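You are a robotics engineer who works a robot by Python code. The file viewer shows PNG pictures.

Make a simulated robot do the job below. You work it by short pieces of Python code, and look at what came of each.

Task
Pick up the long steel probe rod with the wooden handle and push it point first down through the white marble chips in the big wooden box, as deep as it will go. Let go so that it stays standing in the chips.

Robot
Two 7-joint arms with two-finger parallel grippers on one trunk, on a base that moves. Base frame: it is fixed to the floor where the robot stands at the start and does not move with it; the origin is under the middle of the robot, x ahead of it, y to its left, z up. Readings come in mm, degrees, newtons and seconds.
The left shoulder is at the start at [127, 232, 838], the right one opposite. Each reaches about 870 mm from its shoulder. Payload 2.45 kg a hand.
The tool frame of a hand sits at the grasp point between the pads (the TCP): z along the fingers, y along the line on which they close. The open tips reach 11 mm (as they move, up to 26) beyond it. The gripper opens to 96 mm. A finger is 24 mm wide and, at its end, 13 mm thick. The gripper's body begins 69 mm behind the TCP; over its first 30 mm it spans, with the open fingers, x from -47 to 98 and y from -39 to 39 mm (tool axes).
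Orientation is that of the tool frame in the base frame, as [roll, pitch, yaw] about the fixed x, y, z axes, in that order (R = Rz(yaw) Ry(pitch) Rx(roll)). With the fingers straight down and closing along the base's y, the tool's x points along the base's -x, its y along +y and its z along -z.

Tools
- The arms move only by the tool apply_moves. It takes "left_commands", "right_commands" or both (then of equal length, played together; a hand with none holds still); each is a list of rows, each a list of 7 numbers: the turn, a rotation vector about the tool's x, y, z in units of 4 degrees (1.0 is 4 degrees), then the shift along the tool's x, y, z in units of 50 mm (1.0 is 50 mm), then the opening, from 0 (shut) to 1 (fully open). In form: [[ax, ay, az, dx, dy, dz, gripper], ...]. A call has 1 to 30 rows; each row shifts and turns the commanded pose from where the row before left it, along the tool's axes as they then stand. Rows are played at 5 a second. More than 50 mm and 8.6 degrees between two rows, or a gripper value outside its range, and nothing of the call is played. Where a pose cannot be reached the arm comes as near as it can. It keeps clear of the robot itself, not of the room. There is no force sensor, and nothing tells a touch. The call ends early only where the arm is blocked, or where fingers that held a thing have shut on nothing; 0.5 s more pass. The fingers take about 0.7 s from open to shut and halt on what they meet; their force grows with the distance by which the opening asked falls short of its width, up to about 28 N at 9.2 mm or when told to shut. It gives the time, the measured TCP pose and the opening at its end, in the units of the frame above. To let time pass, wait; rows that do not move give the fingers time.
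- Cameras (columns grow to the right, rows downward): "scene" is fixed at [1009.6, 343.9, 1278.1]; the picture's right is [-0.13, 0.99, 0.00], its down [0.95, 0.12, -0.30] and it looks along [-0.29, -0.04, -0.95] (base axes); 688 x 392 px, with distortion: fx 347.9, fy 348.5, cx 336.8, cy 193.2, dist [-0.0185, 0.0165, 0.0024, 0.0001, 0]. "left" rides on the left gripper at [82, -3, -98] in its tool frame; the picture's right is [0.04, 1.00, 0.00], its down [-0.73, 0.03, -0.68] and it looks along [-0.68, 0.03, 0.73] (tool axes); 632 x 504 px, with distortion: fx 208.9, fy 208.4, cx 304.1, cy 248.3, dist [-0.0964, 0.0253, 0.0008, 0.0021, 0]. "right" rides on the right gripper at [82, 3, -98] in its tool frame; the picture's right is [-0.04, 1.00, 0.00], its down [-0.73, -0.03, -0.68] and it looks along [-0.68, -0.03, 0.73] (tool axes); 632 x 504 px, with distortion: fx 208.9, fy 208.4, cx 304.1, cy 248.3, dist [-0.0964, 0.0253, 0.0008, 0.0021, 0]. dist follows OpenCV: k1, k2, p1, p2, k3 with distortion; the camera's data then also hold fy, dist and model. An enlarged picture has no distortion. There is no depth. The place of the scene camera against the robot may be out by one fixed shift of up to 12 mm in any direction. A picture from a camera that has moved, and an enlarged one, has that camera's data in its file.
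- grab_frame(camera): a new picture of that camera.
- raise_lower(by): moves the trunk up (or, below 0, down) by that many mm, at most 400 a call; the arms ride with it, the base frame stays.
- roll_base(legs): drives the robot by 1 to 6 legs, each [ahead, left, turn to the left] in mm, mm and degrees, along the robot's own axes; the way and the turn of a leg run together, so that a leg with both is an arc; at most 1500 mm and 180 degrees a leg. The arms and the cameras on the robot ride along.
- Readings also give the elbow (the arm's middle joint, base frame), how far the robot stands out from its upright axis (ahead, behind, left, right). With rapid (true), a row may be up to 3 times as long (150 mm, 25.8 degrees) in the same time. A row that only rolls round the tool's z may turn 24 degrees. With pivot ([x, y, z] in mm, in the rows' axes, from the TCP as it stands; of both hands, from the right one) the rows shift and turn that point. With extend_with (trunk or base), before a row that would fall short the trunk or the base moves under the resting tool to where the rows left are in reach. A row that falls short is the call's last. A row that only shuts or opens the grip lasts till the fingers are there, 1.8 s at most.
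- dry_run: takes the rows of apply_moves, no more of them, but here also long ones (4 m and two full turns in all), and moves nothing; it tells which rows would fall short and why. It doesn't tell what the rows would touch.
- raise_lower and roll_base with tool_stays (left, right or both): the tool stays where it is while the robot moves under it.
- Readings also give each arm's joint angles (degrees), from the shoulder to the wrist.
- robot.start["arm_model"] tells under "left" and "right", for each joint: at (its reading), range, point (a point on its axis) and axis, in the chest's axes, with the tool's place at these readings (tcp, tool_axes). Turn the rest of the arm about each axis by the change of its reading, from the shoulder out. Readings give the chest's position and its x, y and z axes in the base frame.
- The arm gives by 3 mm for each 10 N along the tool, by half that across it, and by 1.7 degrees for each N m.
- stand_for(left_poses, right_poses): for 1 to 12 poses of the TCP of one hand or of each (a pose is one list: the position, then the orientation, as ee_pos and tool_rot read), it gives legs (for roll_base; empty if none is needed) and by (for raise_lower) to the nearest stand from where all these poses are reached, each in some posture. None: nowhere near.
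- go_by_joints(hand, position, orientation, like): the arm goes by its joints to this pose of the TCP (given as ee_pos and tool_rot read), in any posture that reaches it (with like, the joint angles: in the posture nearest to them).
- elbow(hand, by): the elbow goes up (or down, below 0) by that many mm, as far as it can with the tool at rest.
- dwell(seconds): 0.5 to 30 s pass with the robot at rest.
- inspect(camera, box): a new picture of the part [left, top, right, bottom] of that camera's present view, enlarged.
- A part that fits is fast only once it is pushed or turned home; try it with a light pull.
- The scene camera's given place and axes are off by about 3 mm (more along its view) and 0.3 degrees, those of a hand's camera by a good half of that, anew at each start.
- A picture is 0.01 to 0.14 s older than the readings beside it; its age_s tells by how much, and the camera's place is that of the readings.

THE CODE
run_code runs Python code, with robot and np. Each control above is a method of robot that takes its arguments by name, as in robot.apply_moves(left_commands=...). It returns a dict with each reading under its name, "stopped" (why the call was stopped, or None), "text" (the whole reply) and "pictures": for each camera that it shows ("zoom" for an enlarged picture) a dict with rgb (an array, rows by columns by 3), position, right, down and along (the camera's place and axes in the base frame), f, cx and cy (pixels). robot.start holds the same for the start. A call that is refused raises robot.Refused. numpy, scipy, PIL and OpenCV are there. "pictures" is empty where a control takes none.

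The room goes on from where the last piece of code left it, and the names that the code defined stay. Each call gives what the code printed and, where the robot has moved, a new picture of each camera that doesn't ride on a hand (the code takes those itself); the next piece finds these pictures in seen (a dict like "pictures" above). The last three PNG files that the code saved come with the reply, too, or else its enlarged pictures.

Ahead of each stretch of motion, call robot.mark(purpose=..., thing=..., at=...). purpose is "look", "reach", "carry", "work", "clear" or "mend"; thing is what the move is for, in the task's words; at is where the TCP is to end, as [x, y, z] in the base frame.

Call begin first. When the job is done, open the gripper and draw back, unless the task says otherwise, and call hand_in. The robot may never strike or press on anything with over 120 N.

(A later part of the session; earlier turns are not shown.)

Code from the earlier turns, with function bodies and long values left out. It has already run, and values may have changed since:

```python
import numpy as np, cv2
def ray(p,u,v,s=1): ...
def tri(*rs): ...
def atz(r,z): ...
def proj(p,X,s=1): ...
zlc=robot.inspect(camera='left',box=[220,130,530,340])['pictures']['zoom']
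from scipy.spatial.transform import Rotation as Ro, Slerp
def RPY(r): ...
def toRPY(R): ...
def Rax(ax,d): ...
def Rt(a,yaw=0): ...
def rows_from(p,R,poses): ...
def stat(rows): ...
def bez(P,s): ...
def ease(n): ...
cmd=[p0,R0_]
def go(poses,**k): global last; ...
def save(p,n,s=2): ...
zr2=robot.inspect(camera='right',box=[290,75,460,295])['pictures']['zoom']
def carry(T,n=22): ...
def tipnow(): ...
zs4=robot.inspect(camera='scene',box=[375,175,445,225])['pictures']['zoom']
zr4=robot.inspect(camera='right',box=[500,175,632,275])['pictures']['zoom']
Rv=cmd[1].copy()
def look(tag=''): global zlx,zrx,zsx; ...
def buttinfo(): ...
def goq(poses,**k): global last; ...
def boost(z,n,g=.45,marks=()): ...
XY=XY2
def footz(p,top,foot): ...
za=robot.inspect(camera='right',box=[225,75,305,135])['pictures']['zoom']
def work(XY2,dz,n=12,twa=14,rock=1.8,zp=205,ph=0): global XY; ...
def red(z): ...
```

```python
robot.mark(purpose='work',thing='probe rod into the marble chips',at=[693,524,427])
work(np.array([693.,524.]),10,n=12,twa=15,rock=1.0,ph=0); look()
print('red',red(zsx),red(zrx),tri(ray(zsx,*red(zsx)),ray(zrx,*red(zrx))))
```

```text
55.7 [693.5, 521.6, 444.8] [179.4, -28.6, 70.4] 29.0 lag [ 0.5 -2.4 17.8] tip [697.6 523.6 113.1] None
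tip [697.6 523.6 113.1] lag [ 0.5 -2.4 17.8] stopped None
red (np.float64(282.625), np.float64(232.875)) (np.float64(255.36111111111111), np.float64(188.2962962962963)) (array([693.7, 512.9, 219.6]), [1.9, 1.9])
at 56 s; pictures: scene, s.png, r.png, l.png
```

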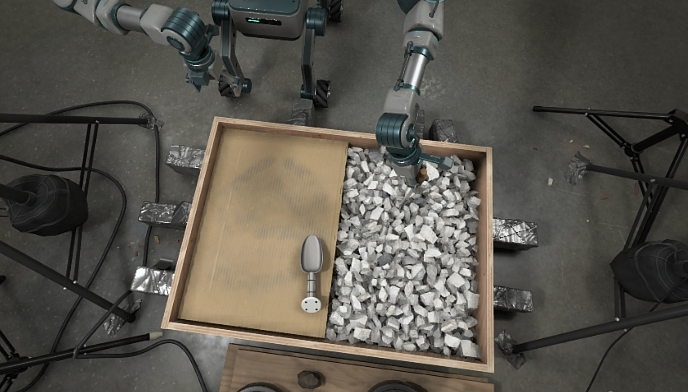

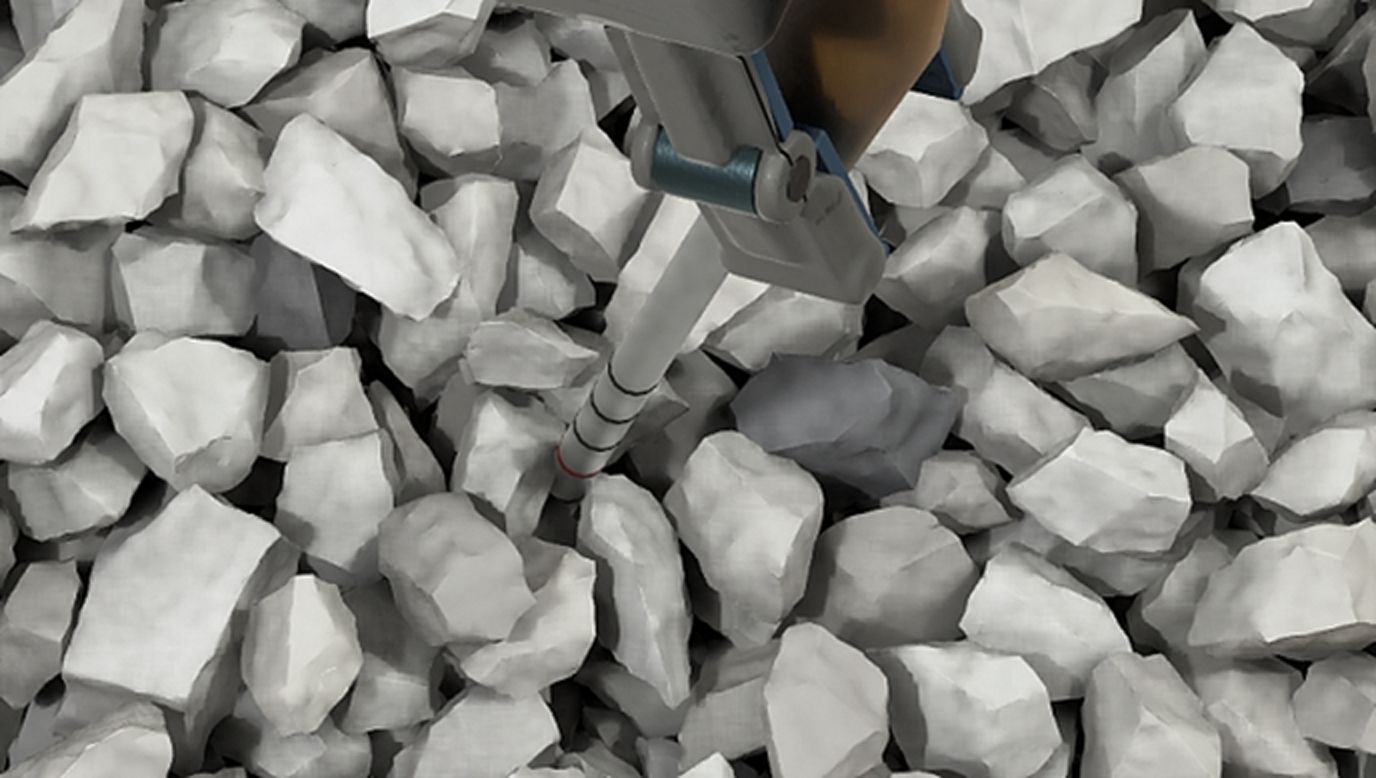

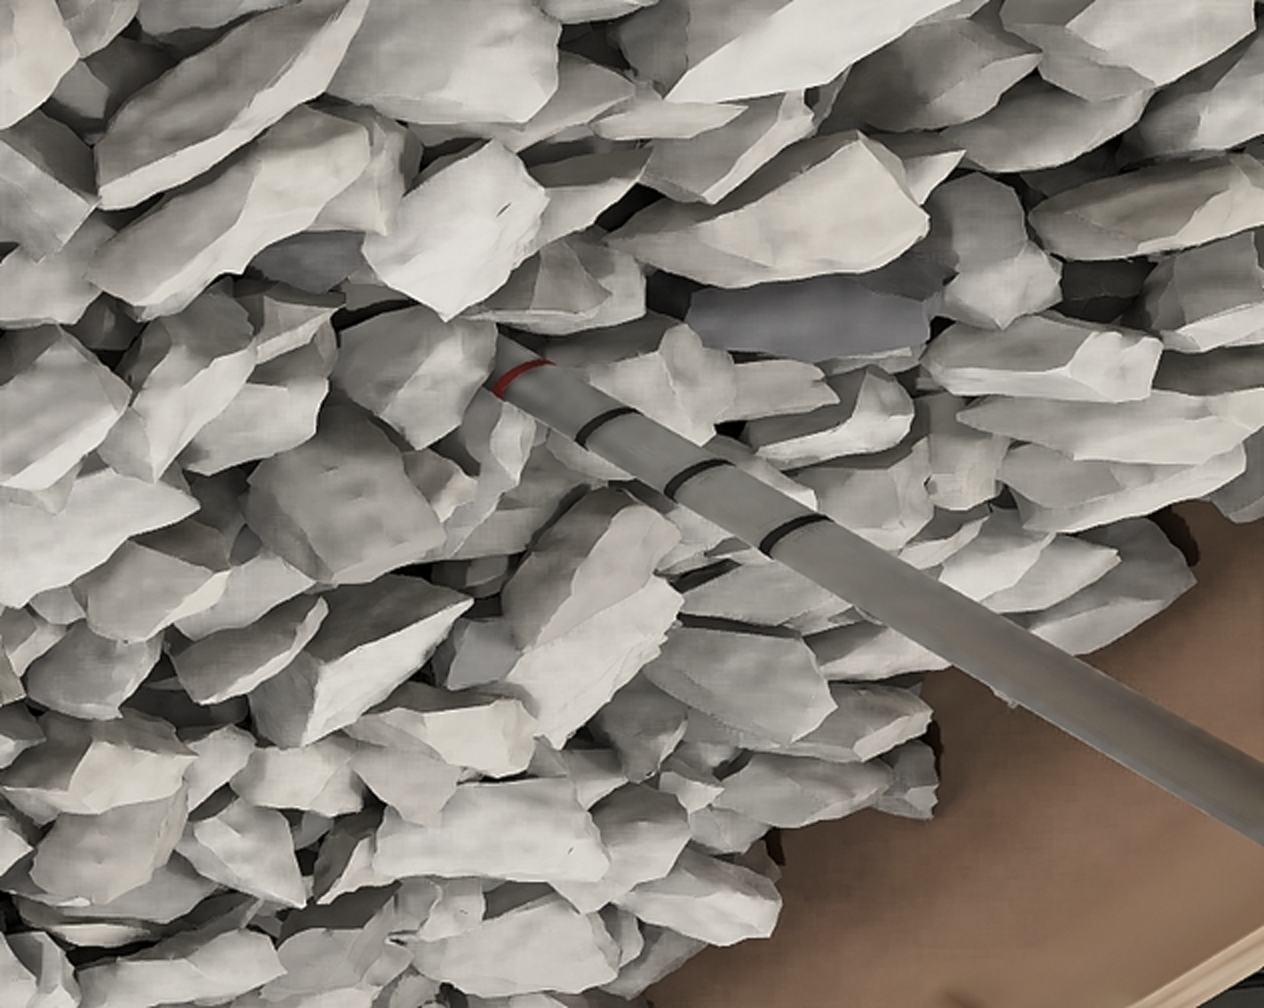

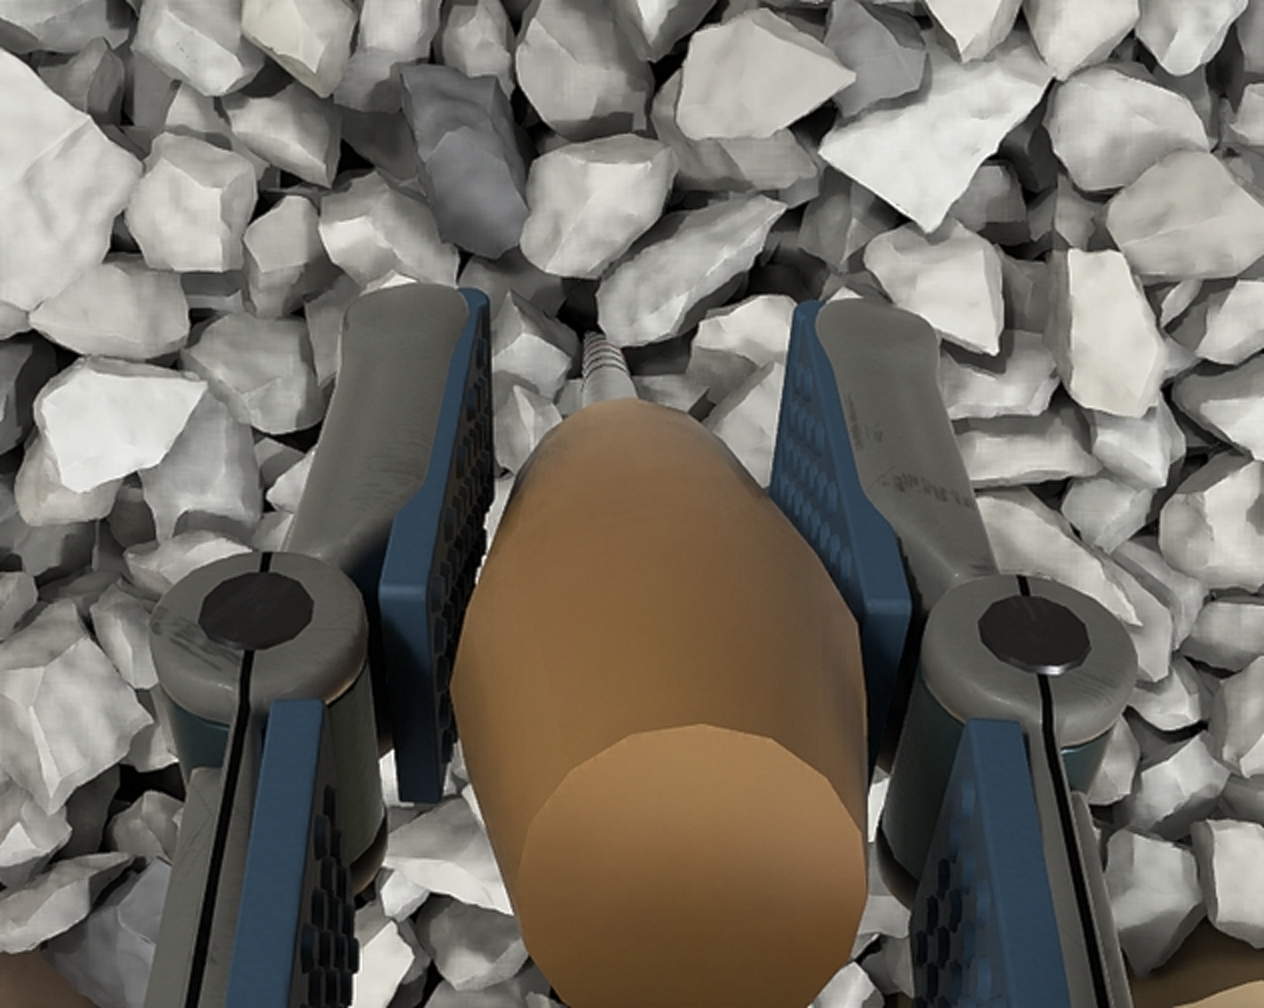

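```python
z0=cmd[0][2]; XY2=np.array([695.,520.5])
robot.mark(purpose='clear',thing='probe rod',at=[*XY2,z0+15])
poses=[([*(XY+(XY2-XY)*k/4),z0+15*k/4],Rv,0) for k in (1,2,3,4)]
poses+=[([*XY2,z0+15],Rv,g) for g in (0.28,0.34,0.42)]
goq(poses); XY=XY2; look()
print('red',tri(ray(zsx,*red(zsx)),ray(zrx,*red(zrx))))
```

```text
58.5 [696.0, 518.4, 444.7] [179.7, -28.0, 70.0] 40.4 lag [ 1.  -2.1  2.7] tip [697.5 517.6 113. ] None
tip [697.5 517.6 113. ] lag [ 1.  -2.1  2.7] stopped None
red (array([693.2, 513.5, 218.5]), [1.6, 1.6])
at 59 s; pictures: scene, s.png, r.png, l.png
```

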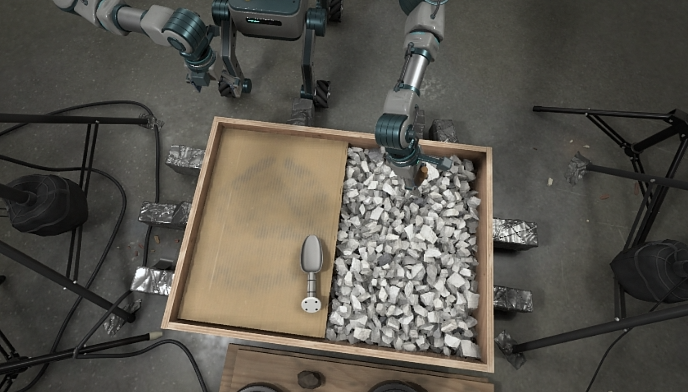

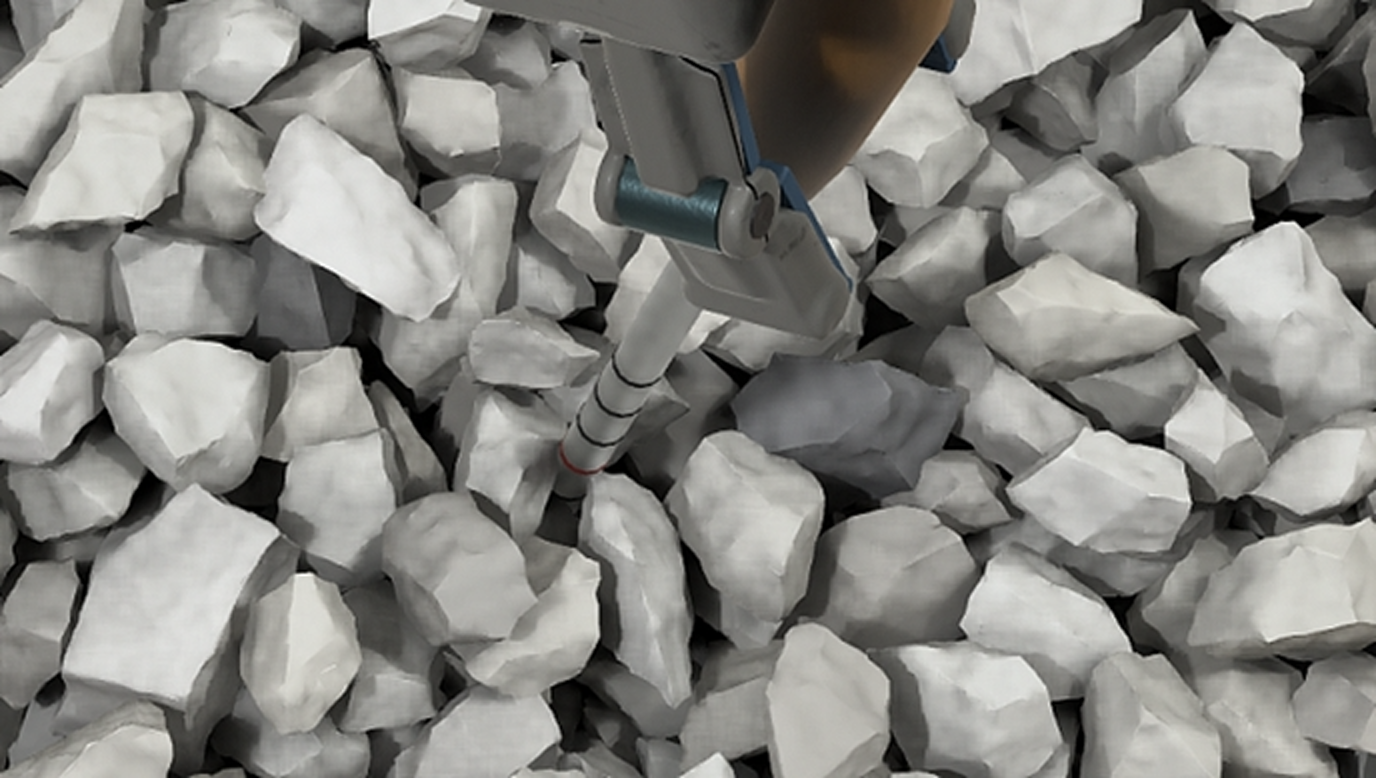

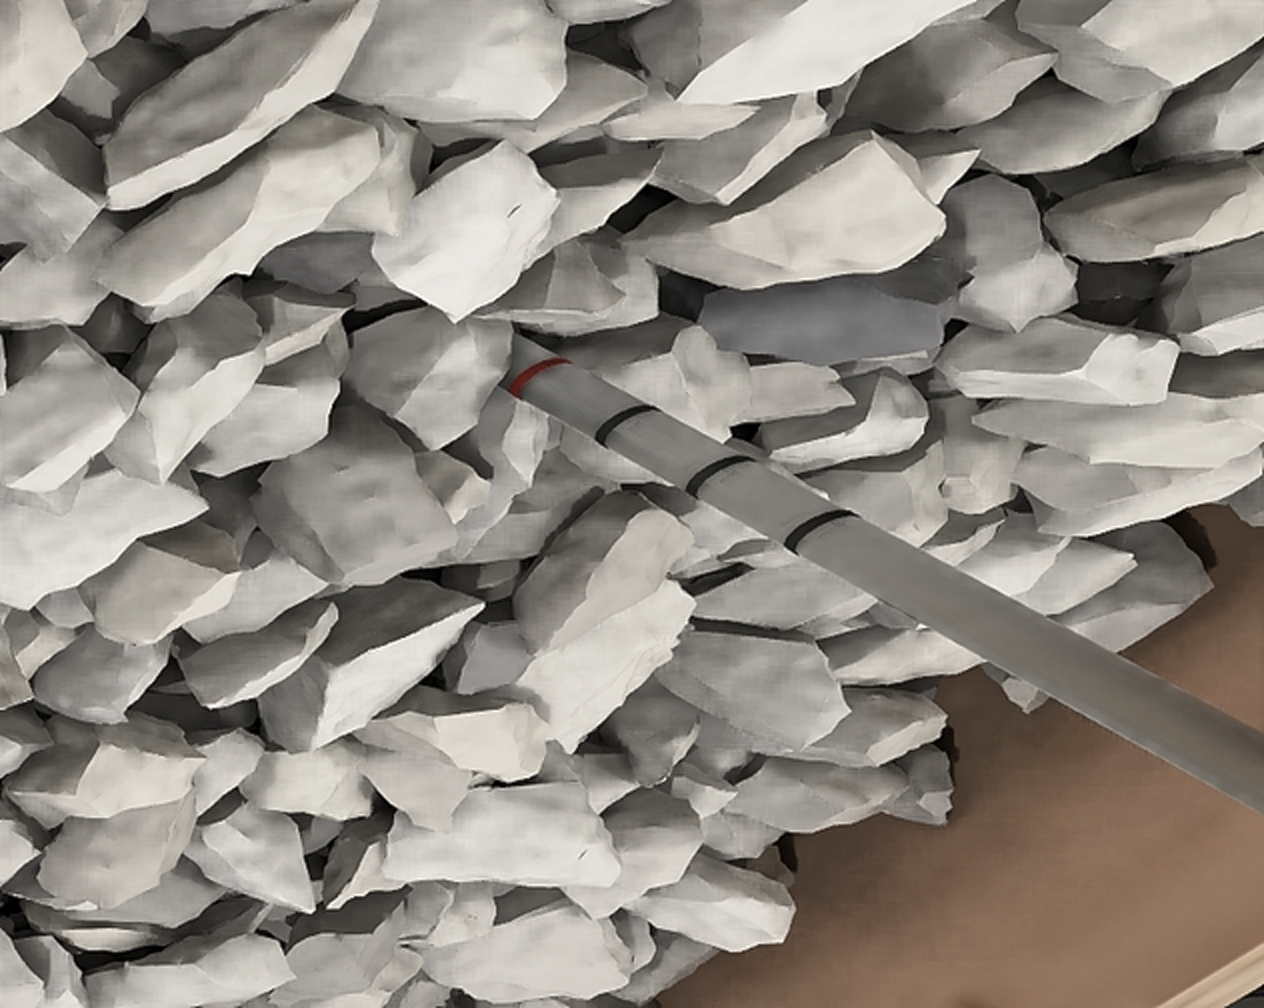

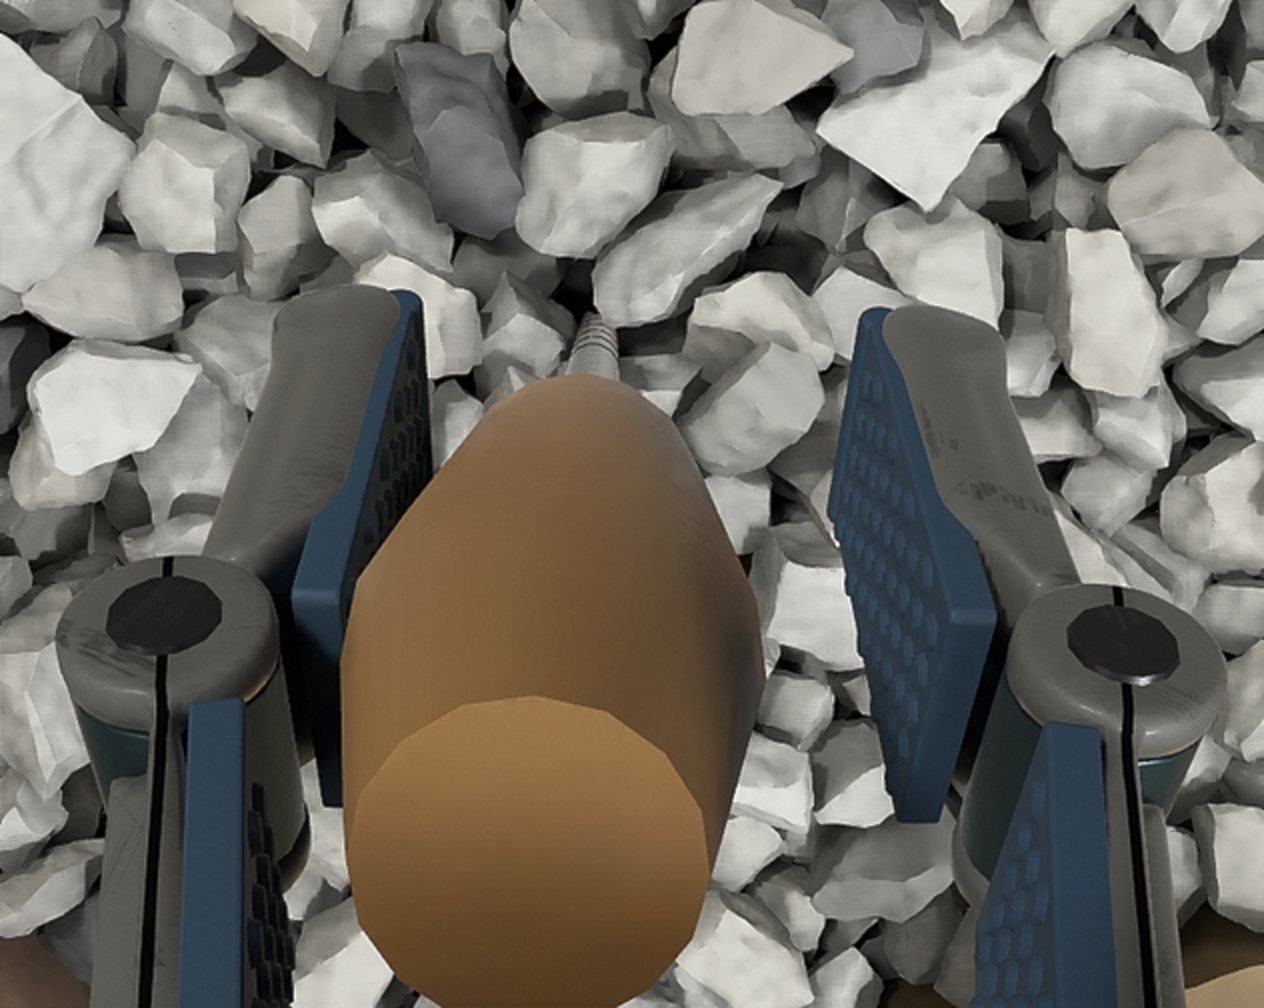

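```python
goq([(cmd[0].copy(),Rv,g) for g in (0.5,0.58,0.68,0.78,0.9,1.0)]); look()
print('red',tri(ray(zsx,*red(zsx)),ray(zrx,*red(zrx))))
save(robot.grab_frame(camera='left')['pictures']['left'],'l.png')
```

```text
66.1 [695.8, 518.8, 444.7] [-179.6, -28.0, 69.8] 95.7 lag [ 0.8 -1.7  2.7] tip [694.  519.2 113. ] None
tip [694.  519.2 113. ] lag [ 0.8 -1.7  2.7] stopped None
red (array([693.5, 513.5, 220.3]), [1.5, 1.5])
at 69 s; pictures: scene, s.png, r.png, l.png
```

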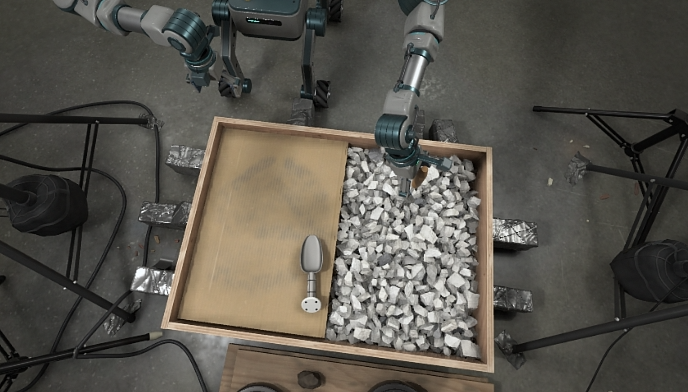

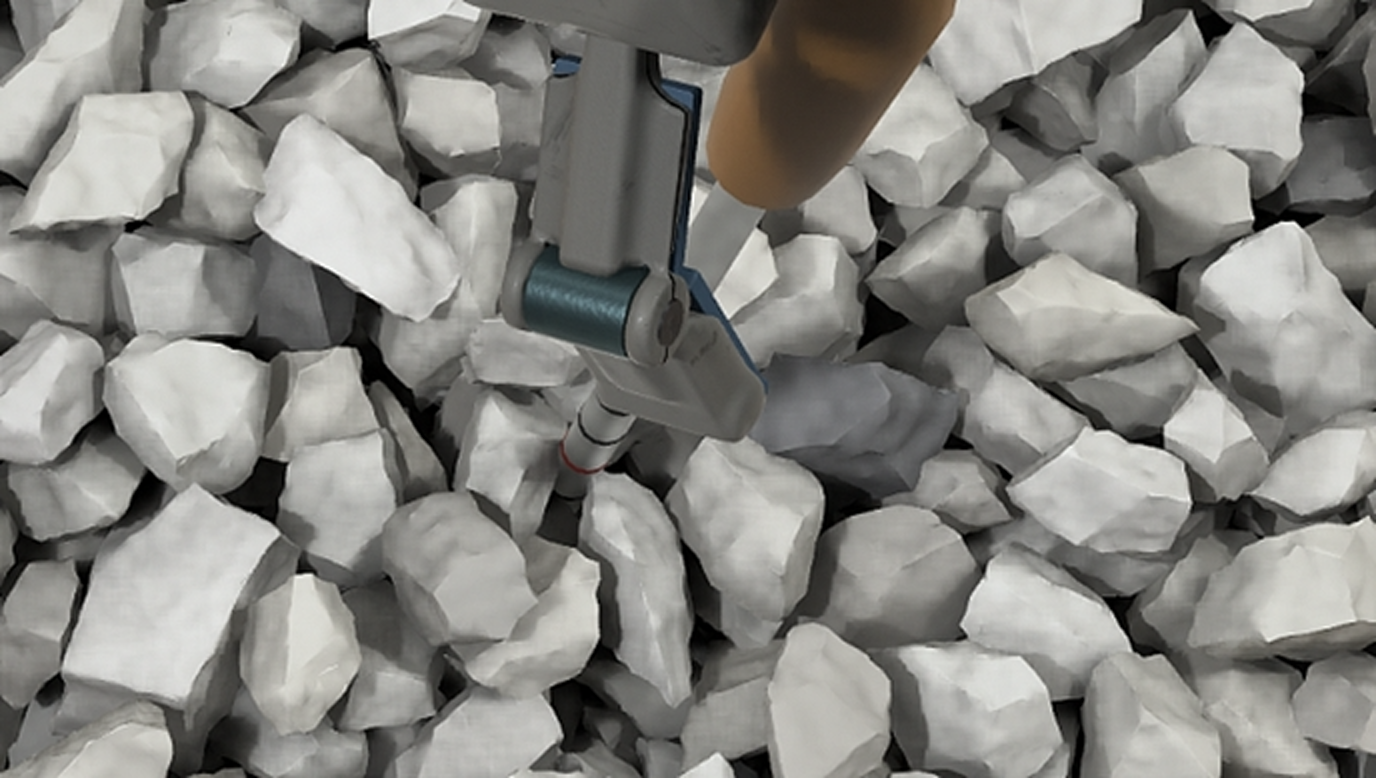

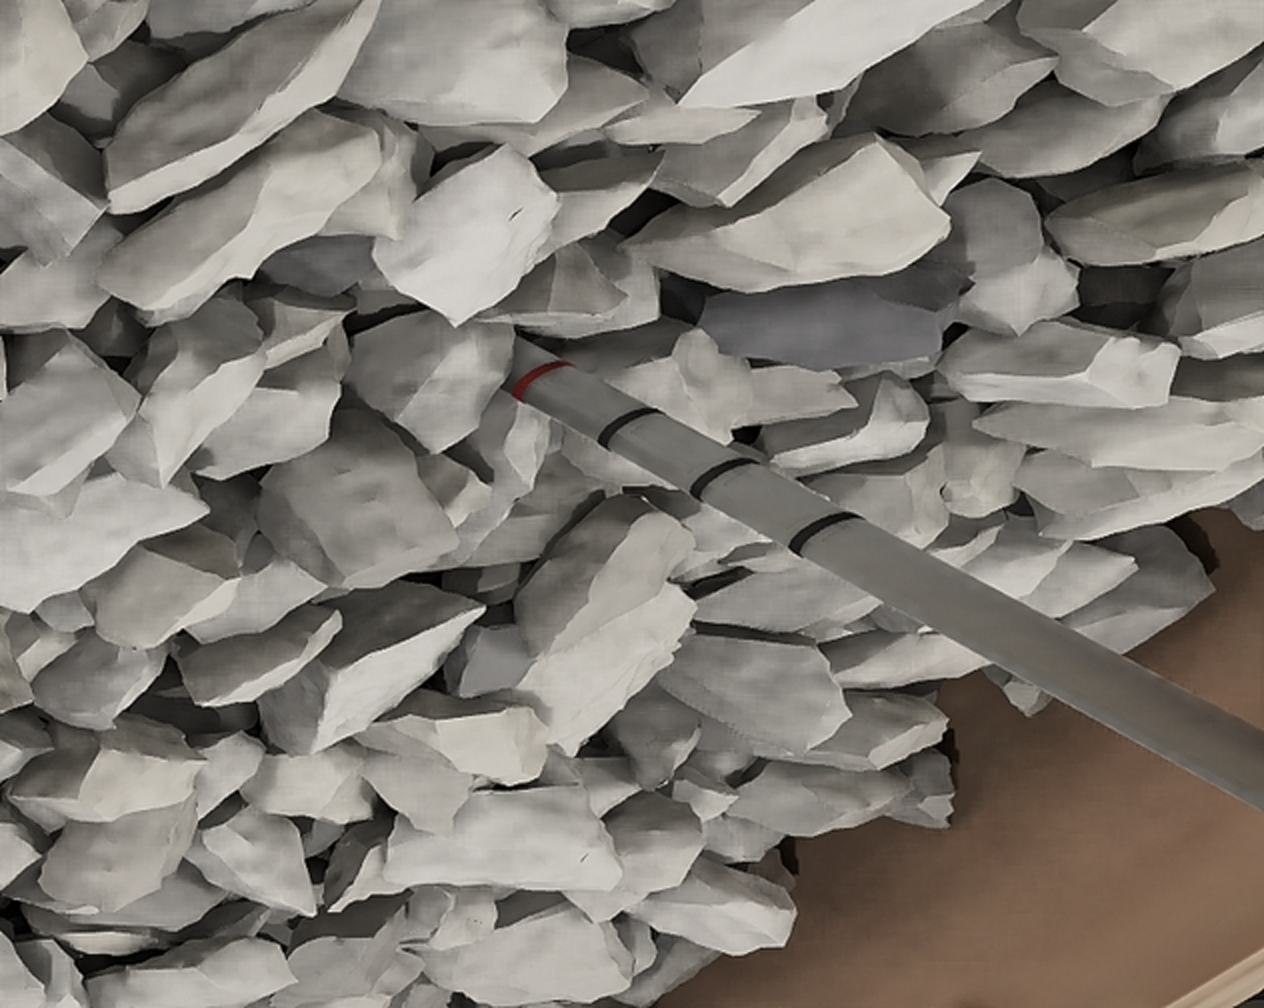

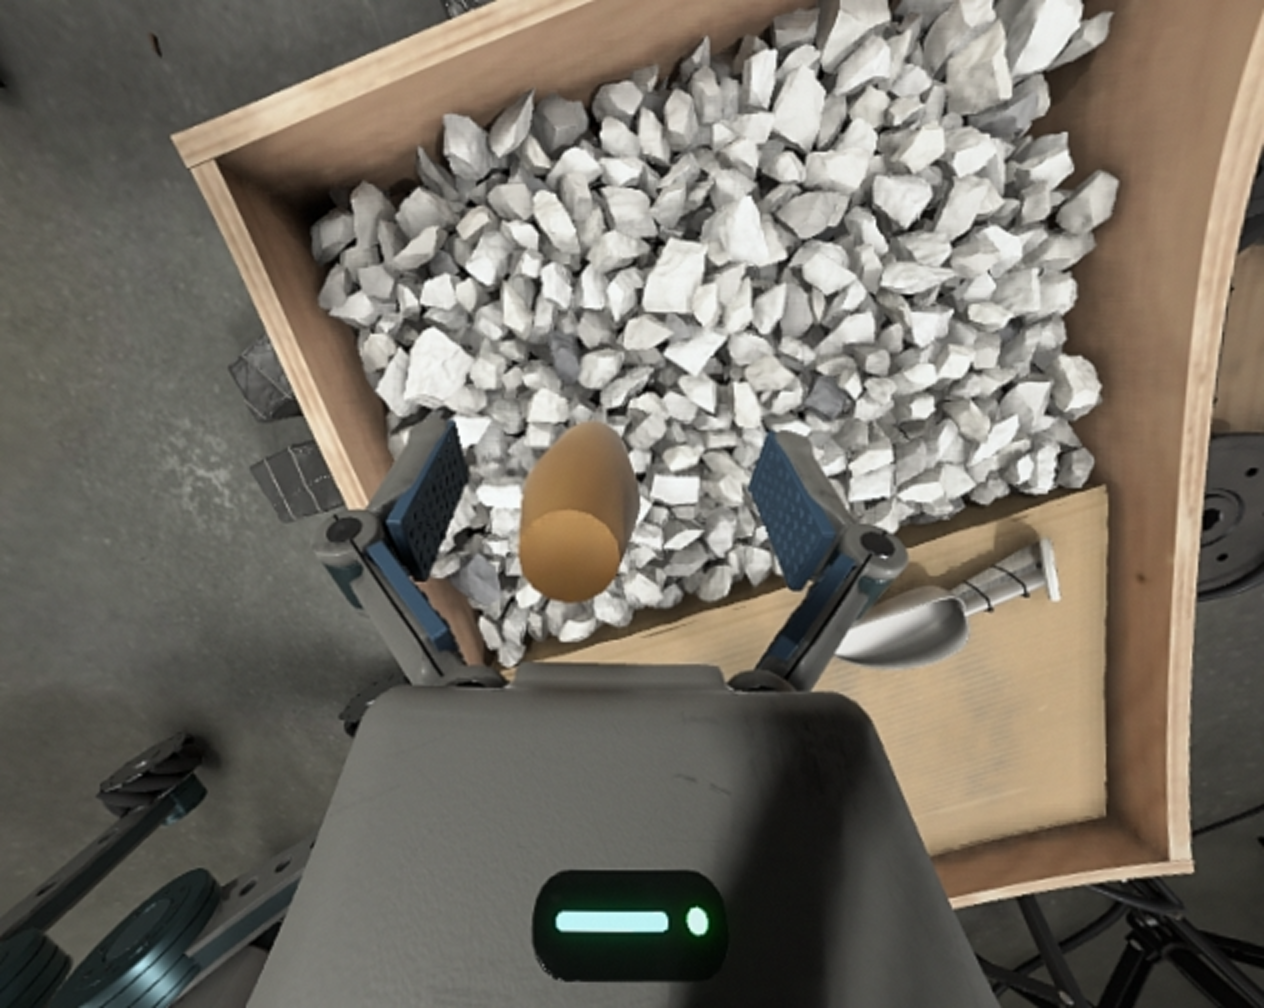

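```python
p=cmd[0].copy(); E=p-160*Rv[:,2]-20*Rv[:,0]
poses=[(p+(E-p)*s,Rv,1.0) for s in ease(7)]
print(robot.dry_run(left_commands=rows_from(*cmd,poses))['text'])
robot.mark(purpose='clear',thing='probe rod',at=E.round(1).tolist())
goq(poses); look()
print('red',tri(ray(zsx,*red(zsx)),ray(zrx,*red(zrx))))
Lf=robot.grab_frame(camera='left')['pictures']['left']; save(Lf,'l.png')
zf=robot.inspect(camera='scene',box=[350,130,490,230])['pictures']['zoom']; save(zf,'s.png')
```

```text
every row is in reach
74.4 [661.9, 432.0, 576.7] [-179.7, -28.0, 69.8] 95.7 lag [-1.4 -1.3  2.8] tip [660.5 432.3 245. ] None
tip [660.5 432.3 245. ] lag [-1.4 -1.3  2.8] stopped None
red (array([692.9, 513.8, 220. ]), [1.7, 1.7])
at 78 s; pictures: scene, r.png, l.png, s.png
```

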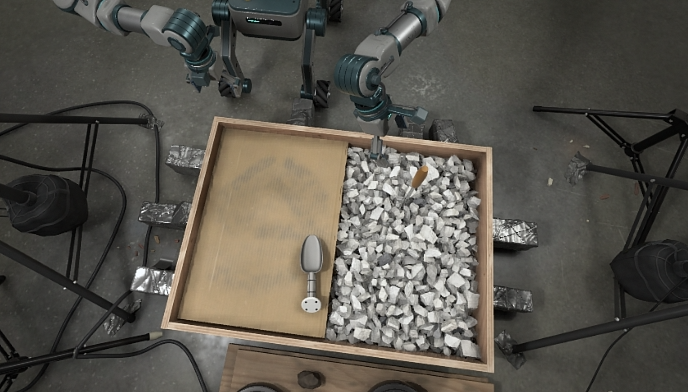

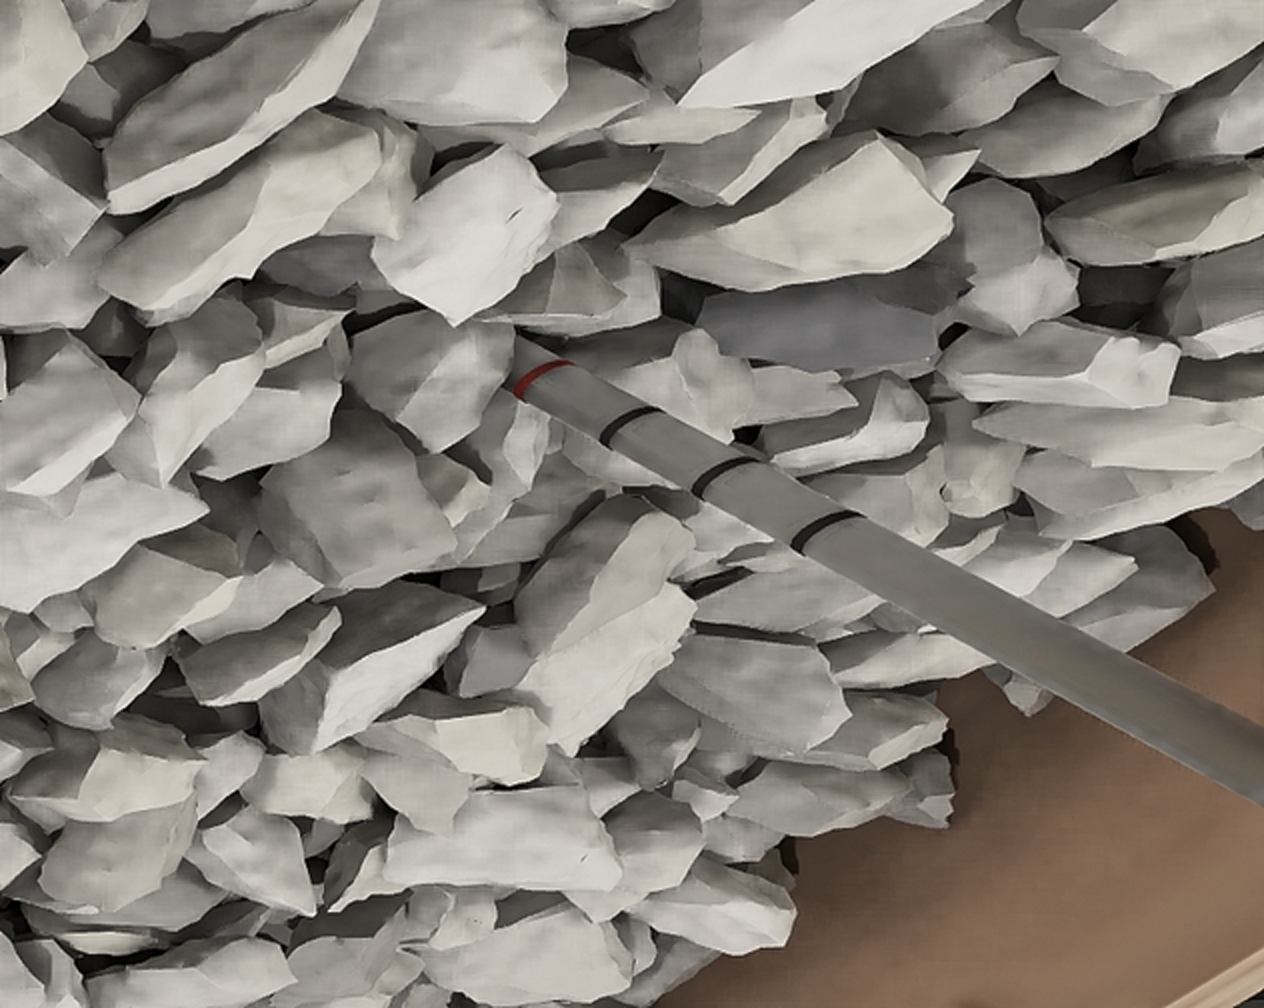

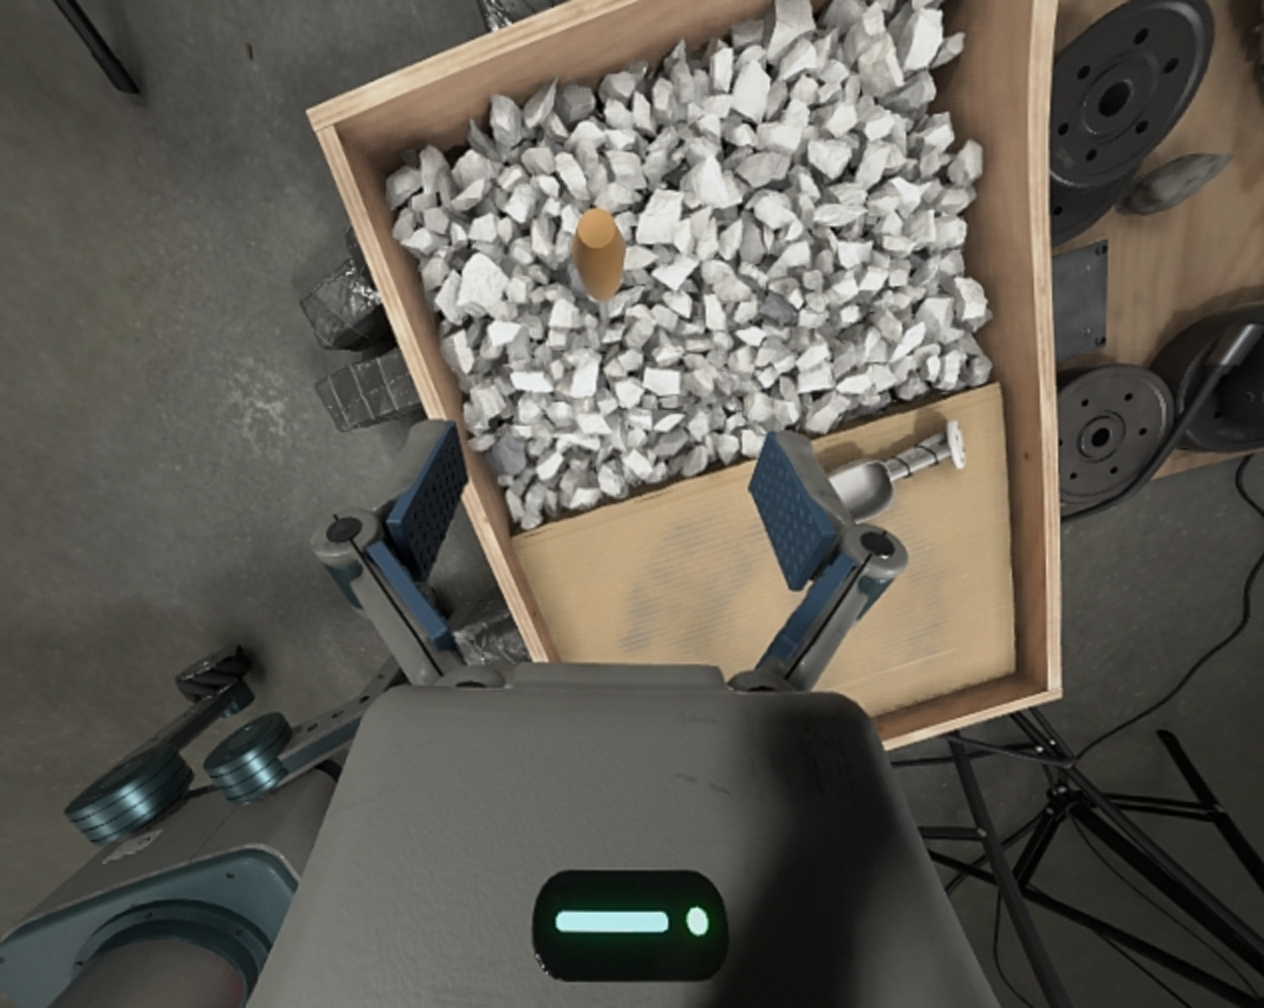

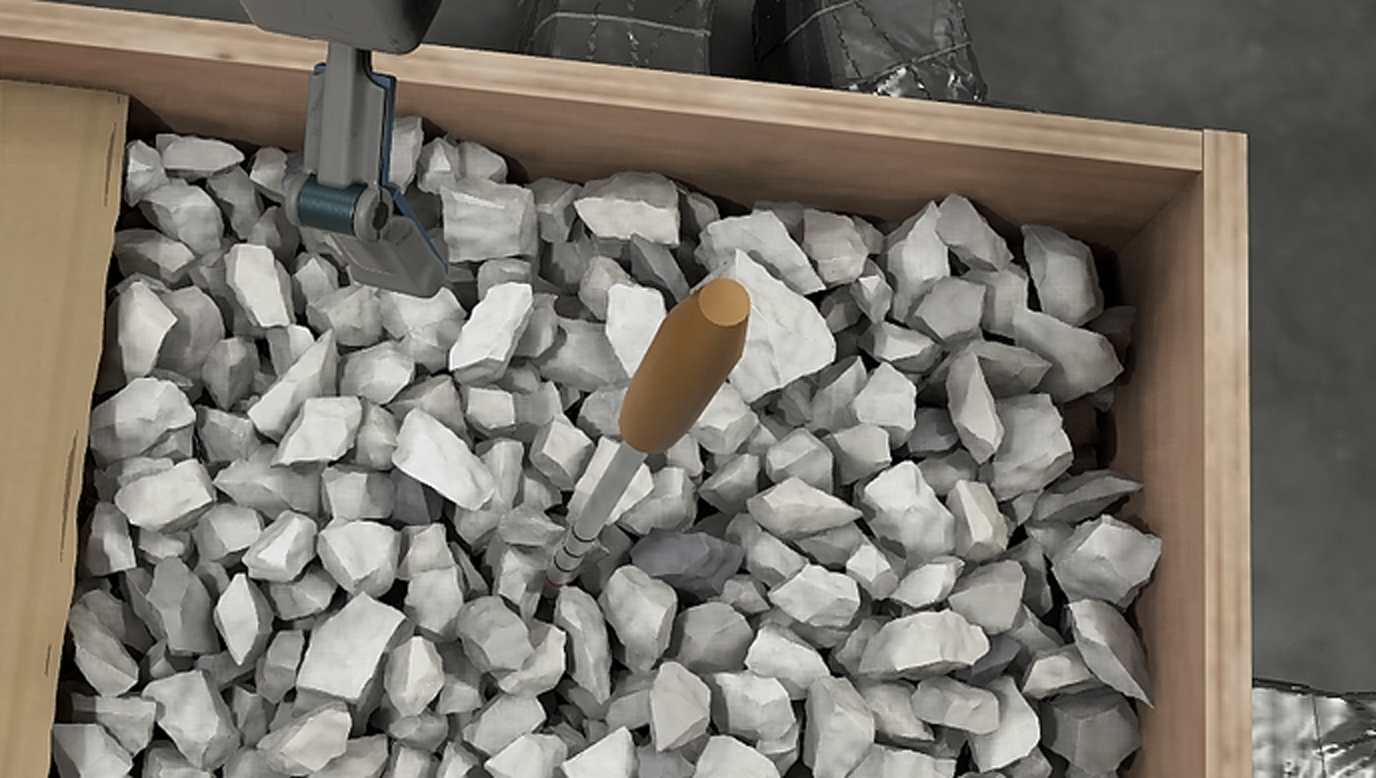

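```python
print('butt',tri(ray(zf,724,302,2),ray(Lf,596,228,2)))
zf2=robot.inspect(camera='scene',box=[350,130,490,230])['pictures']['zoom']; save(zf2,'s.png')
b=atz(ray(zf,724,302,2),514); r_=atz(ray(zf,555,579,2),224); print(b,r_,np.degrees(np.arctan(np.linalg.norm((b-r_)[:2])/290)))
save(robot.inspect(camera='scene',box=[150,100,510,385])['pictures']['zoom'],'a.png',1)
```

```text
butt (array([687.3, 515.7, 516.9]), [4.6, 4.6])
[687.6 511.8 514. ] [694.4 513.8 224. ] 1.400112690570926
at 82 s; pictures: s.png, a.png
```

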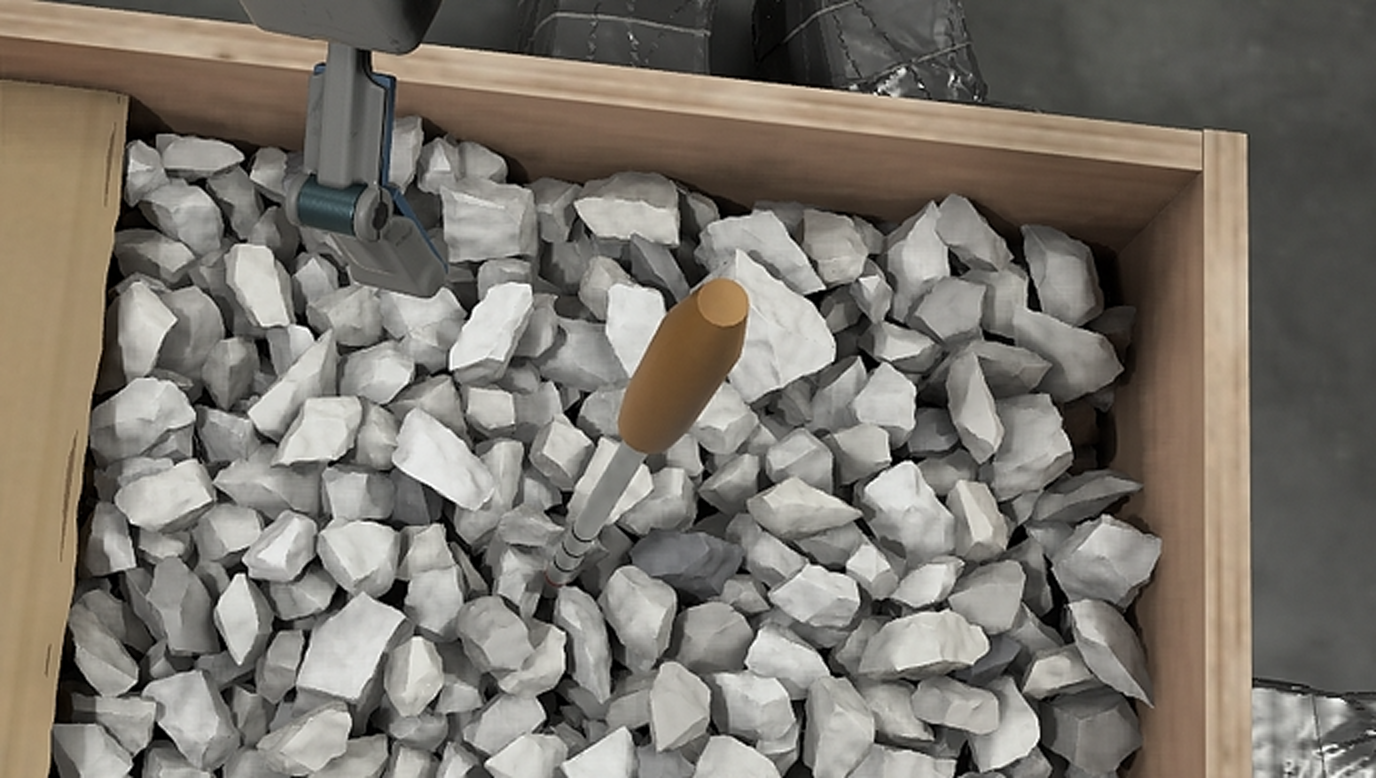

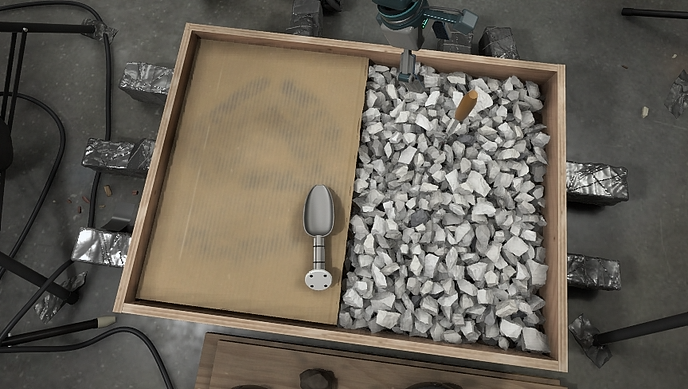

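Request:
hand_in()

```text
Handed in.
```

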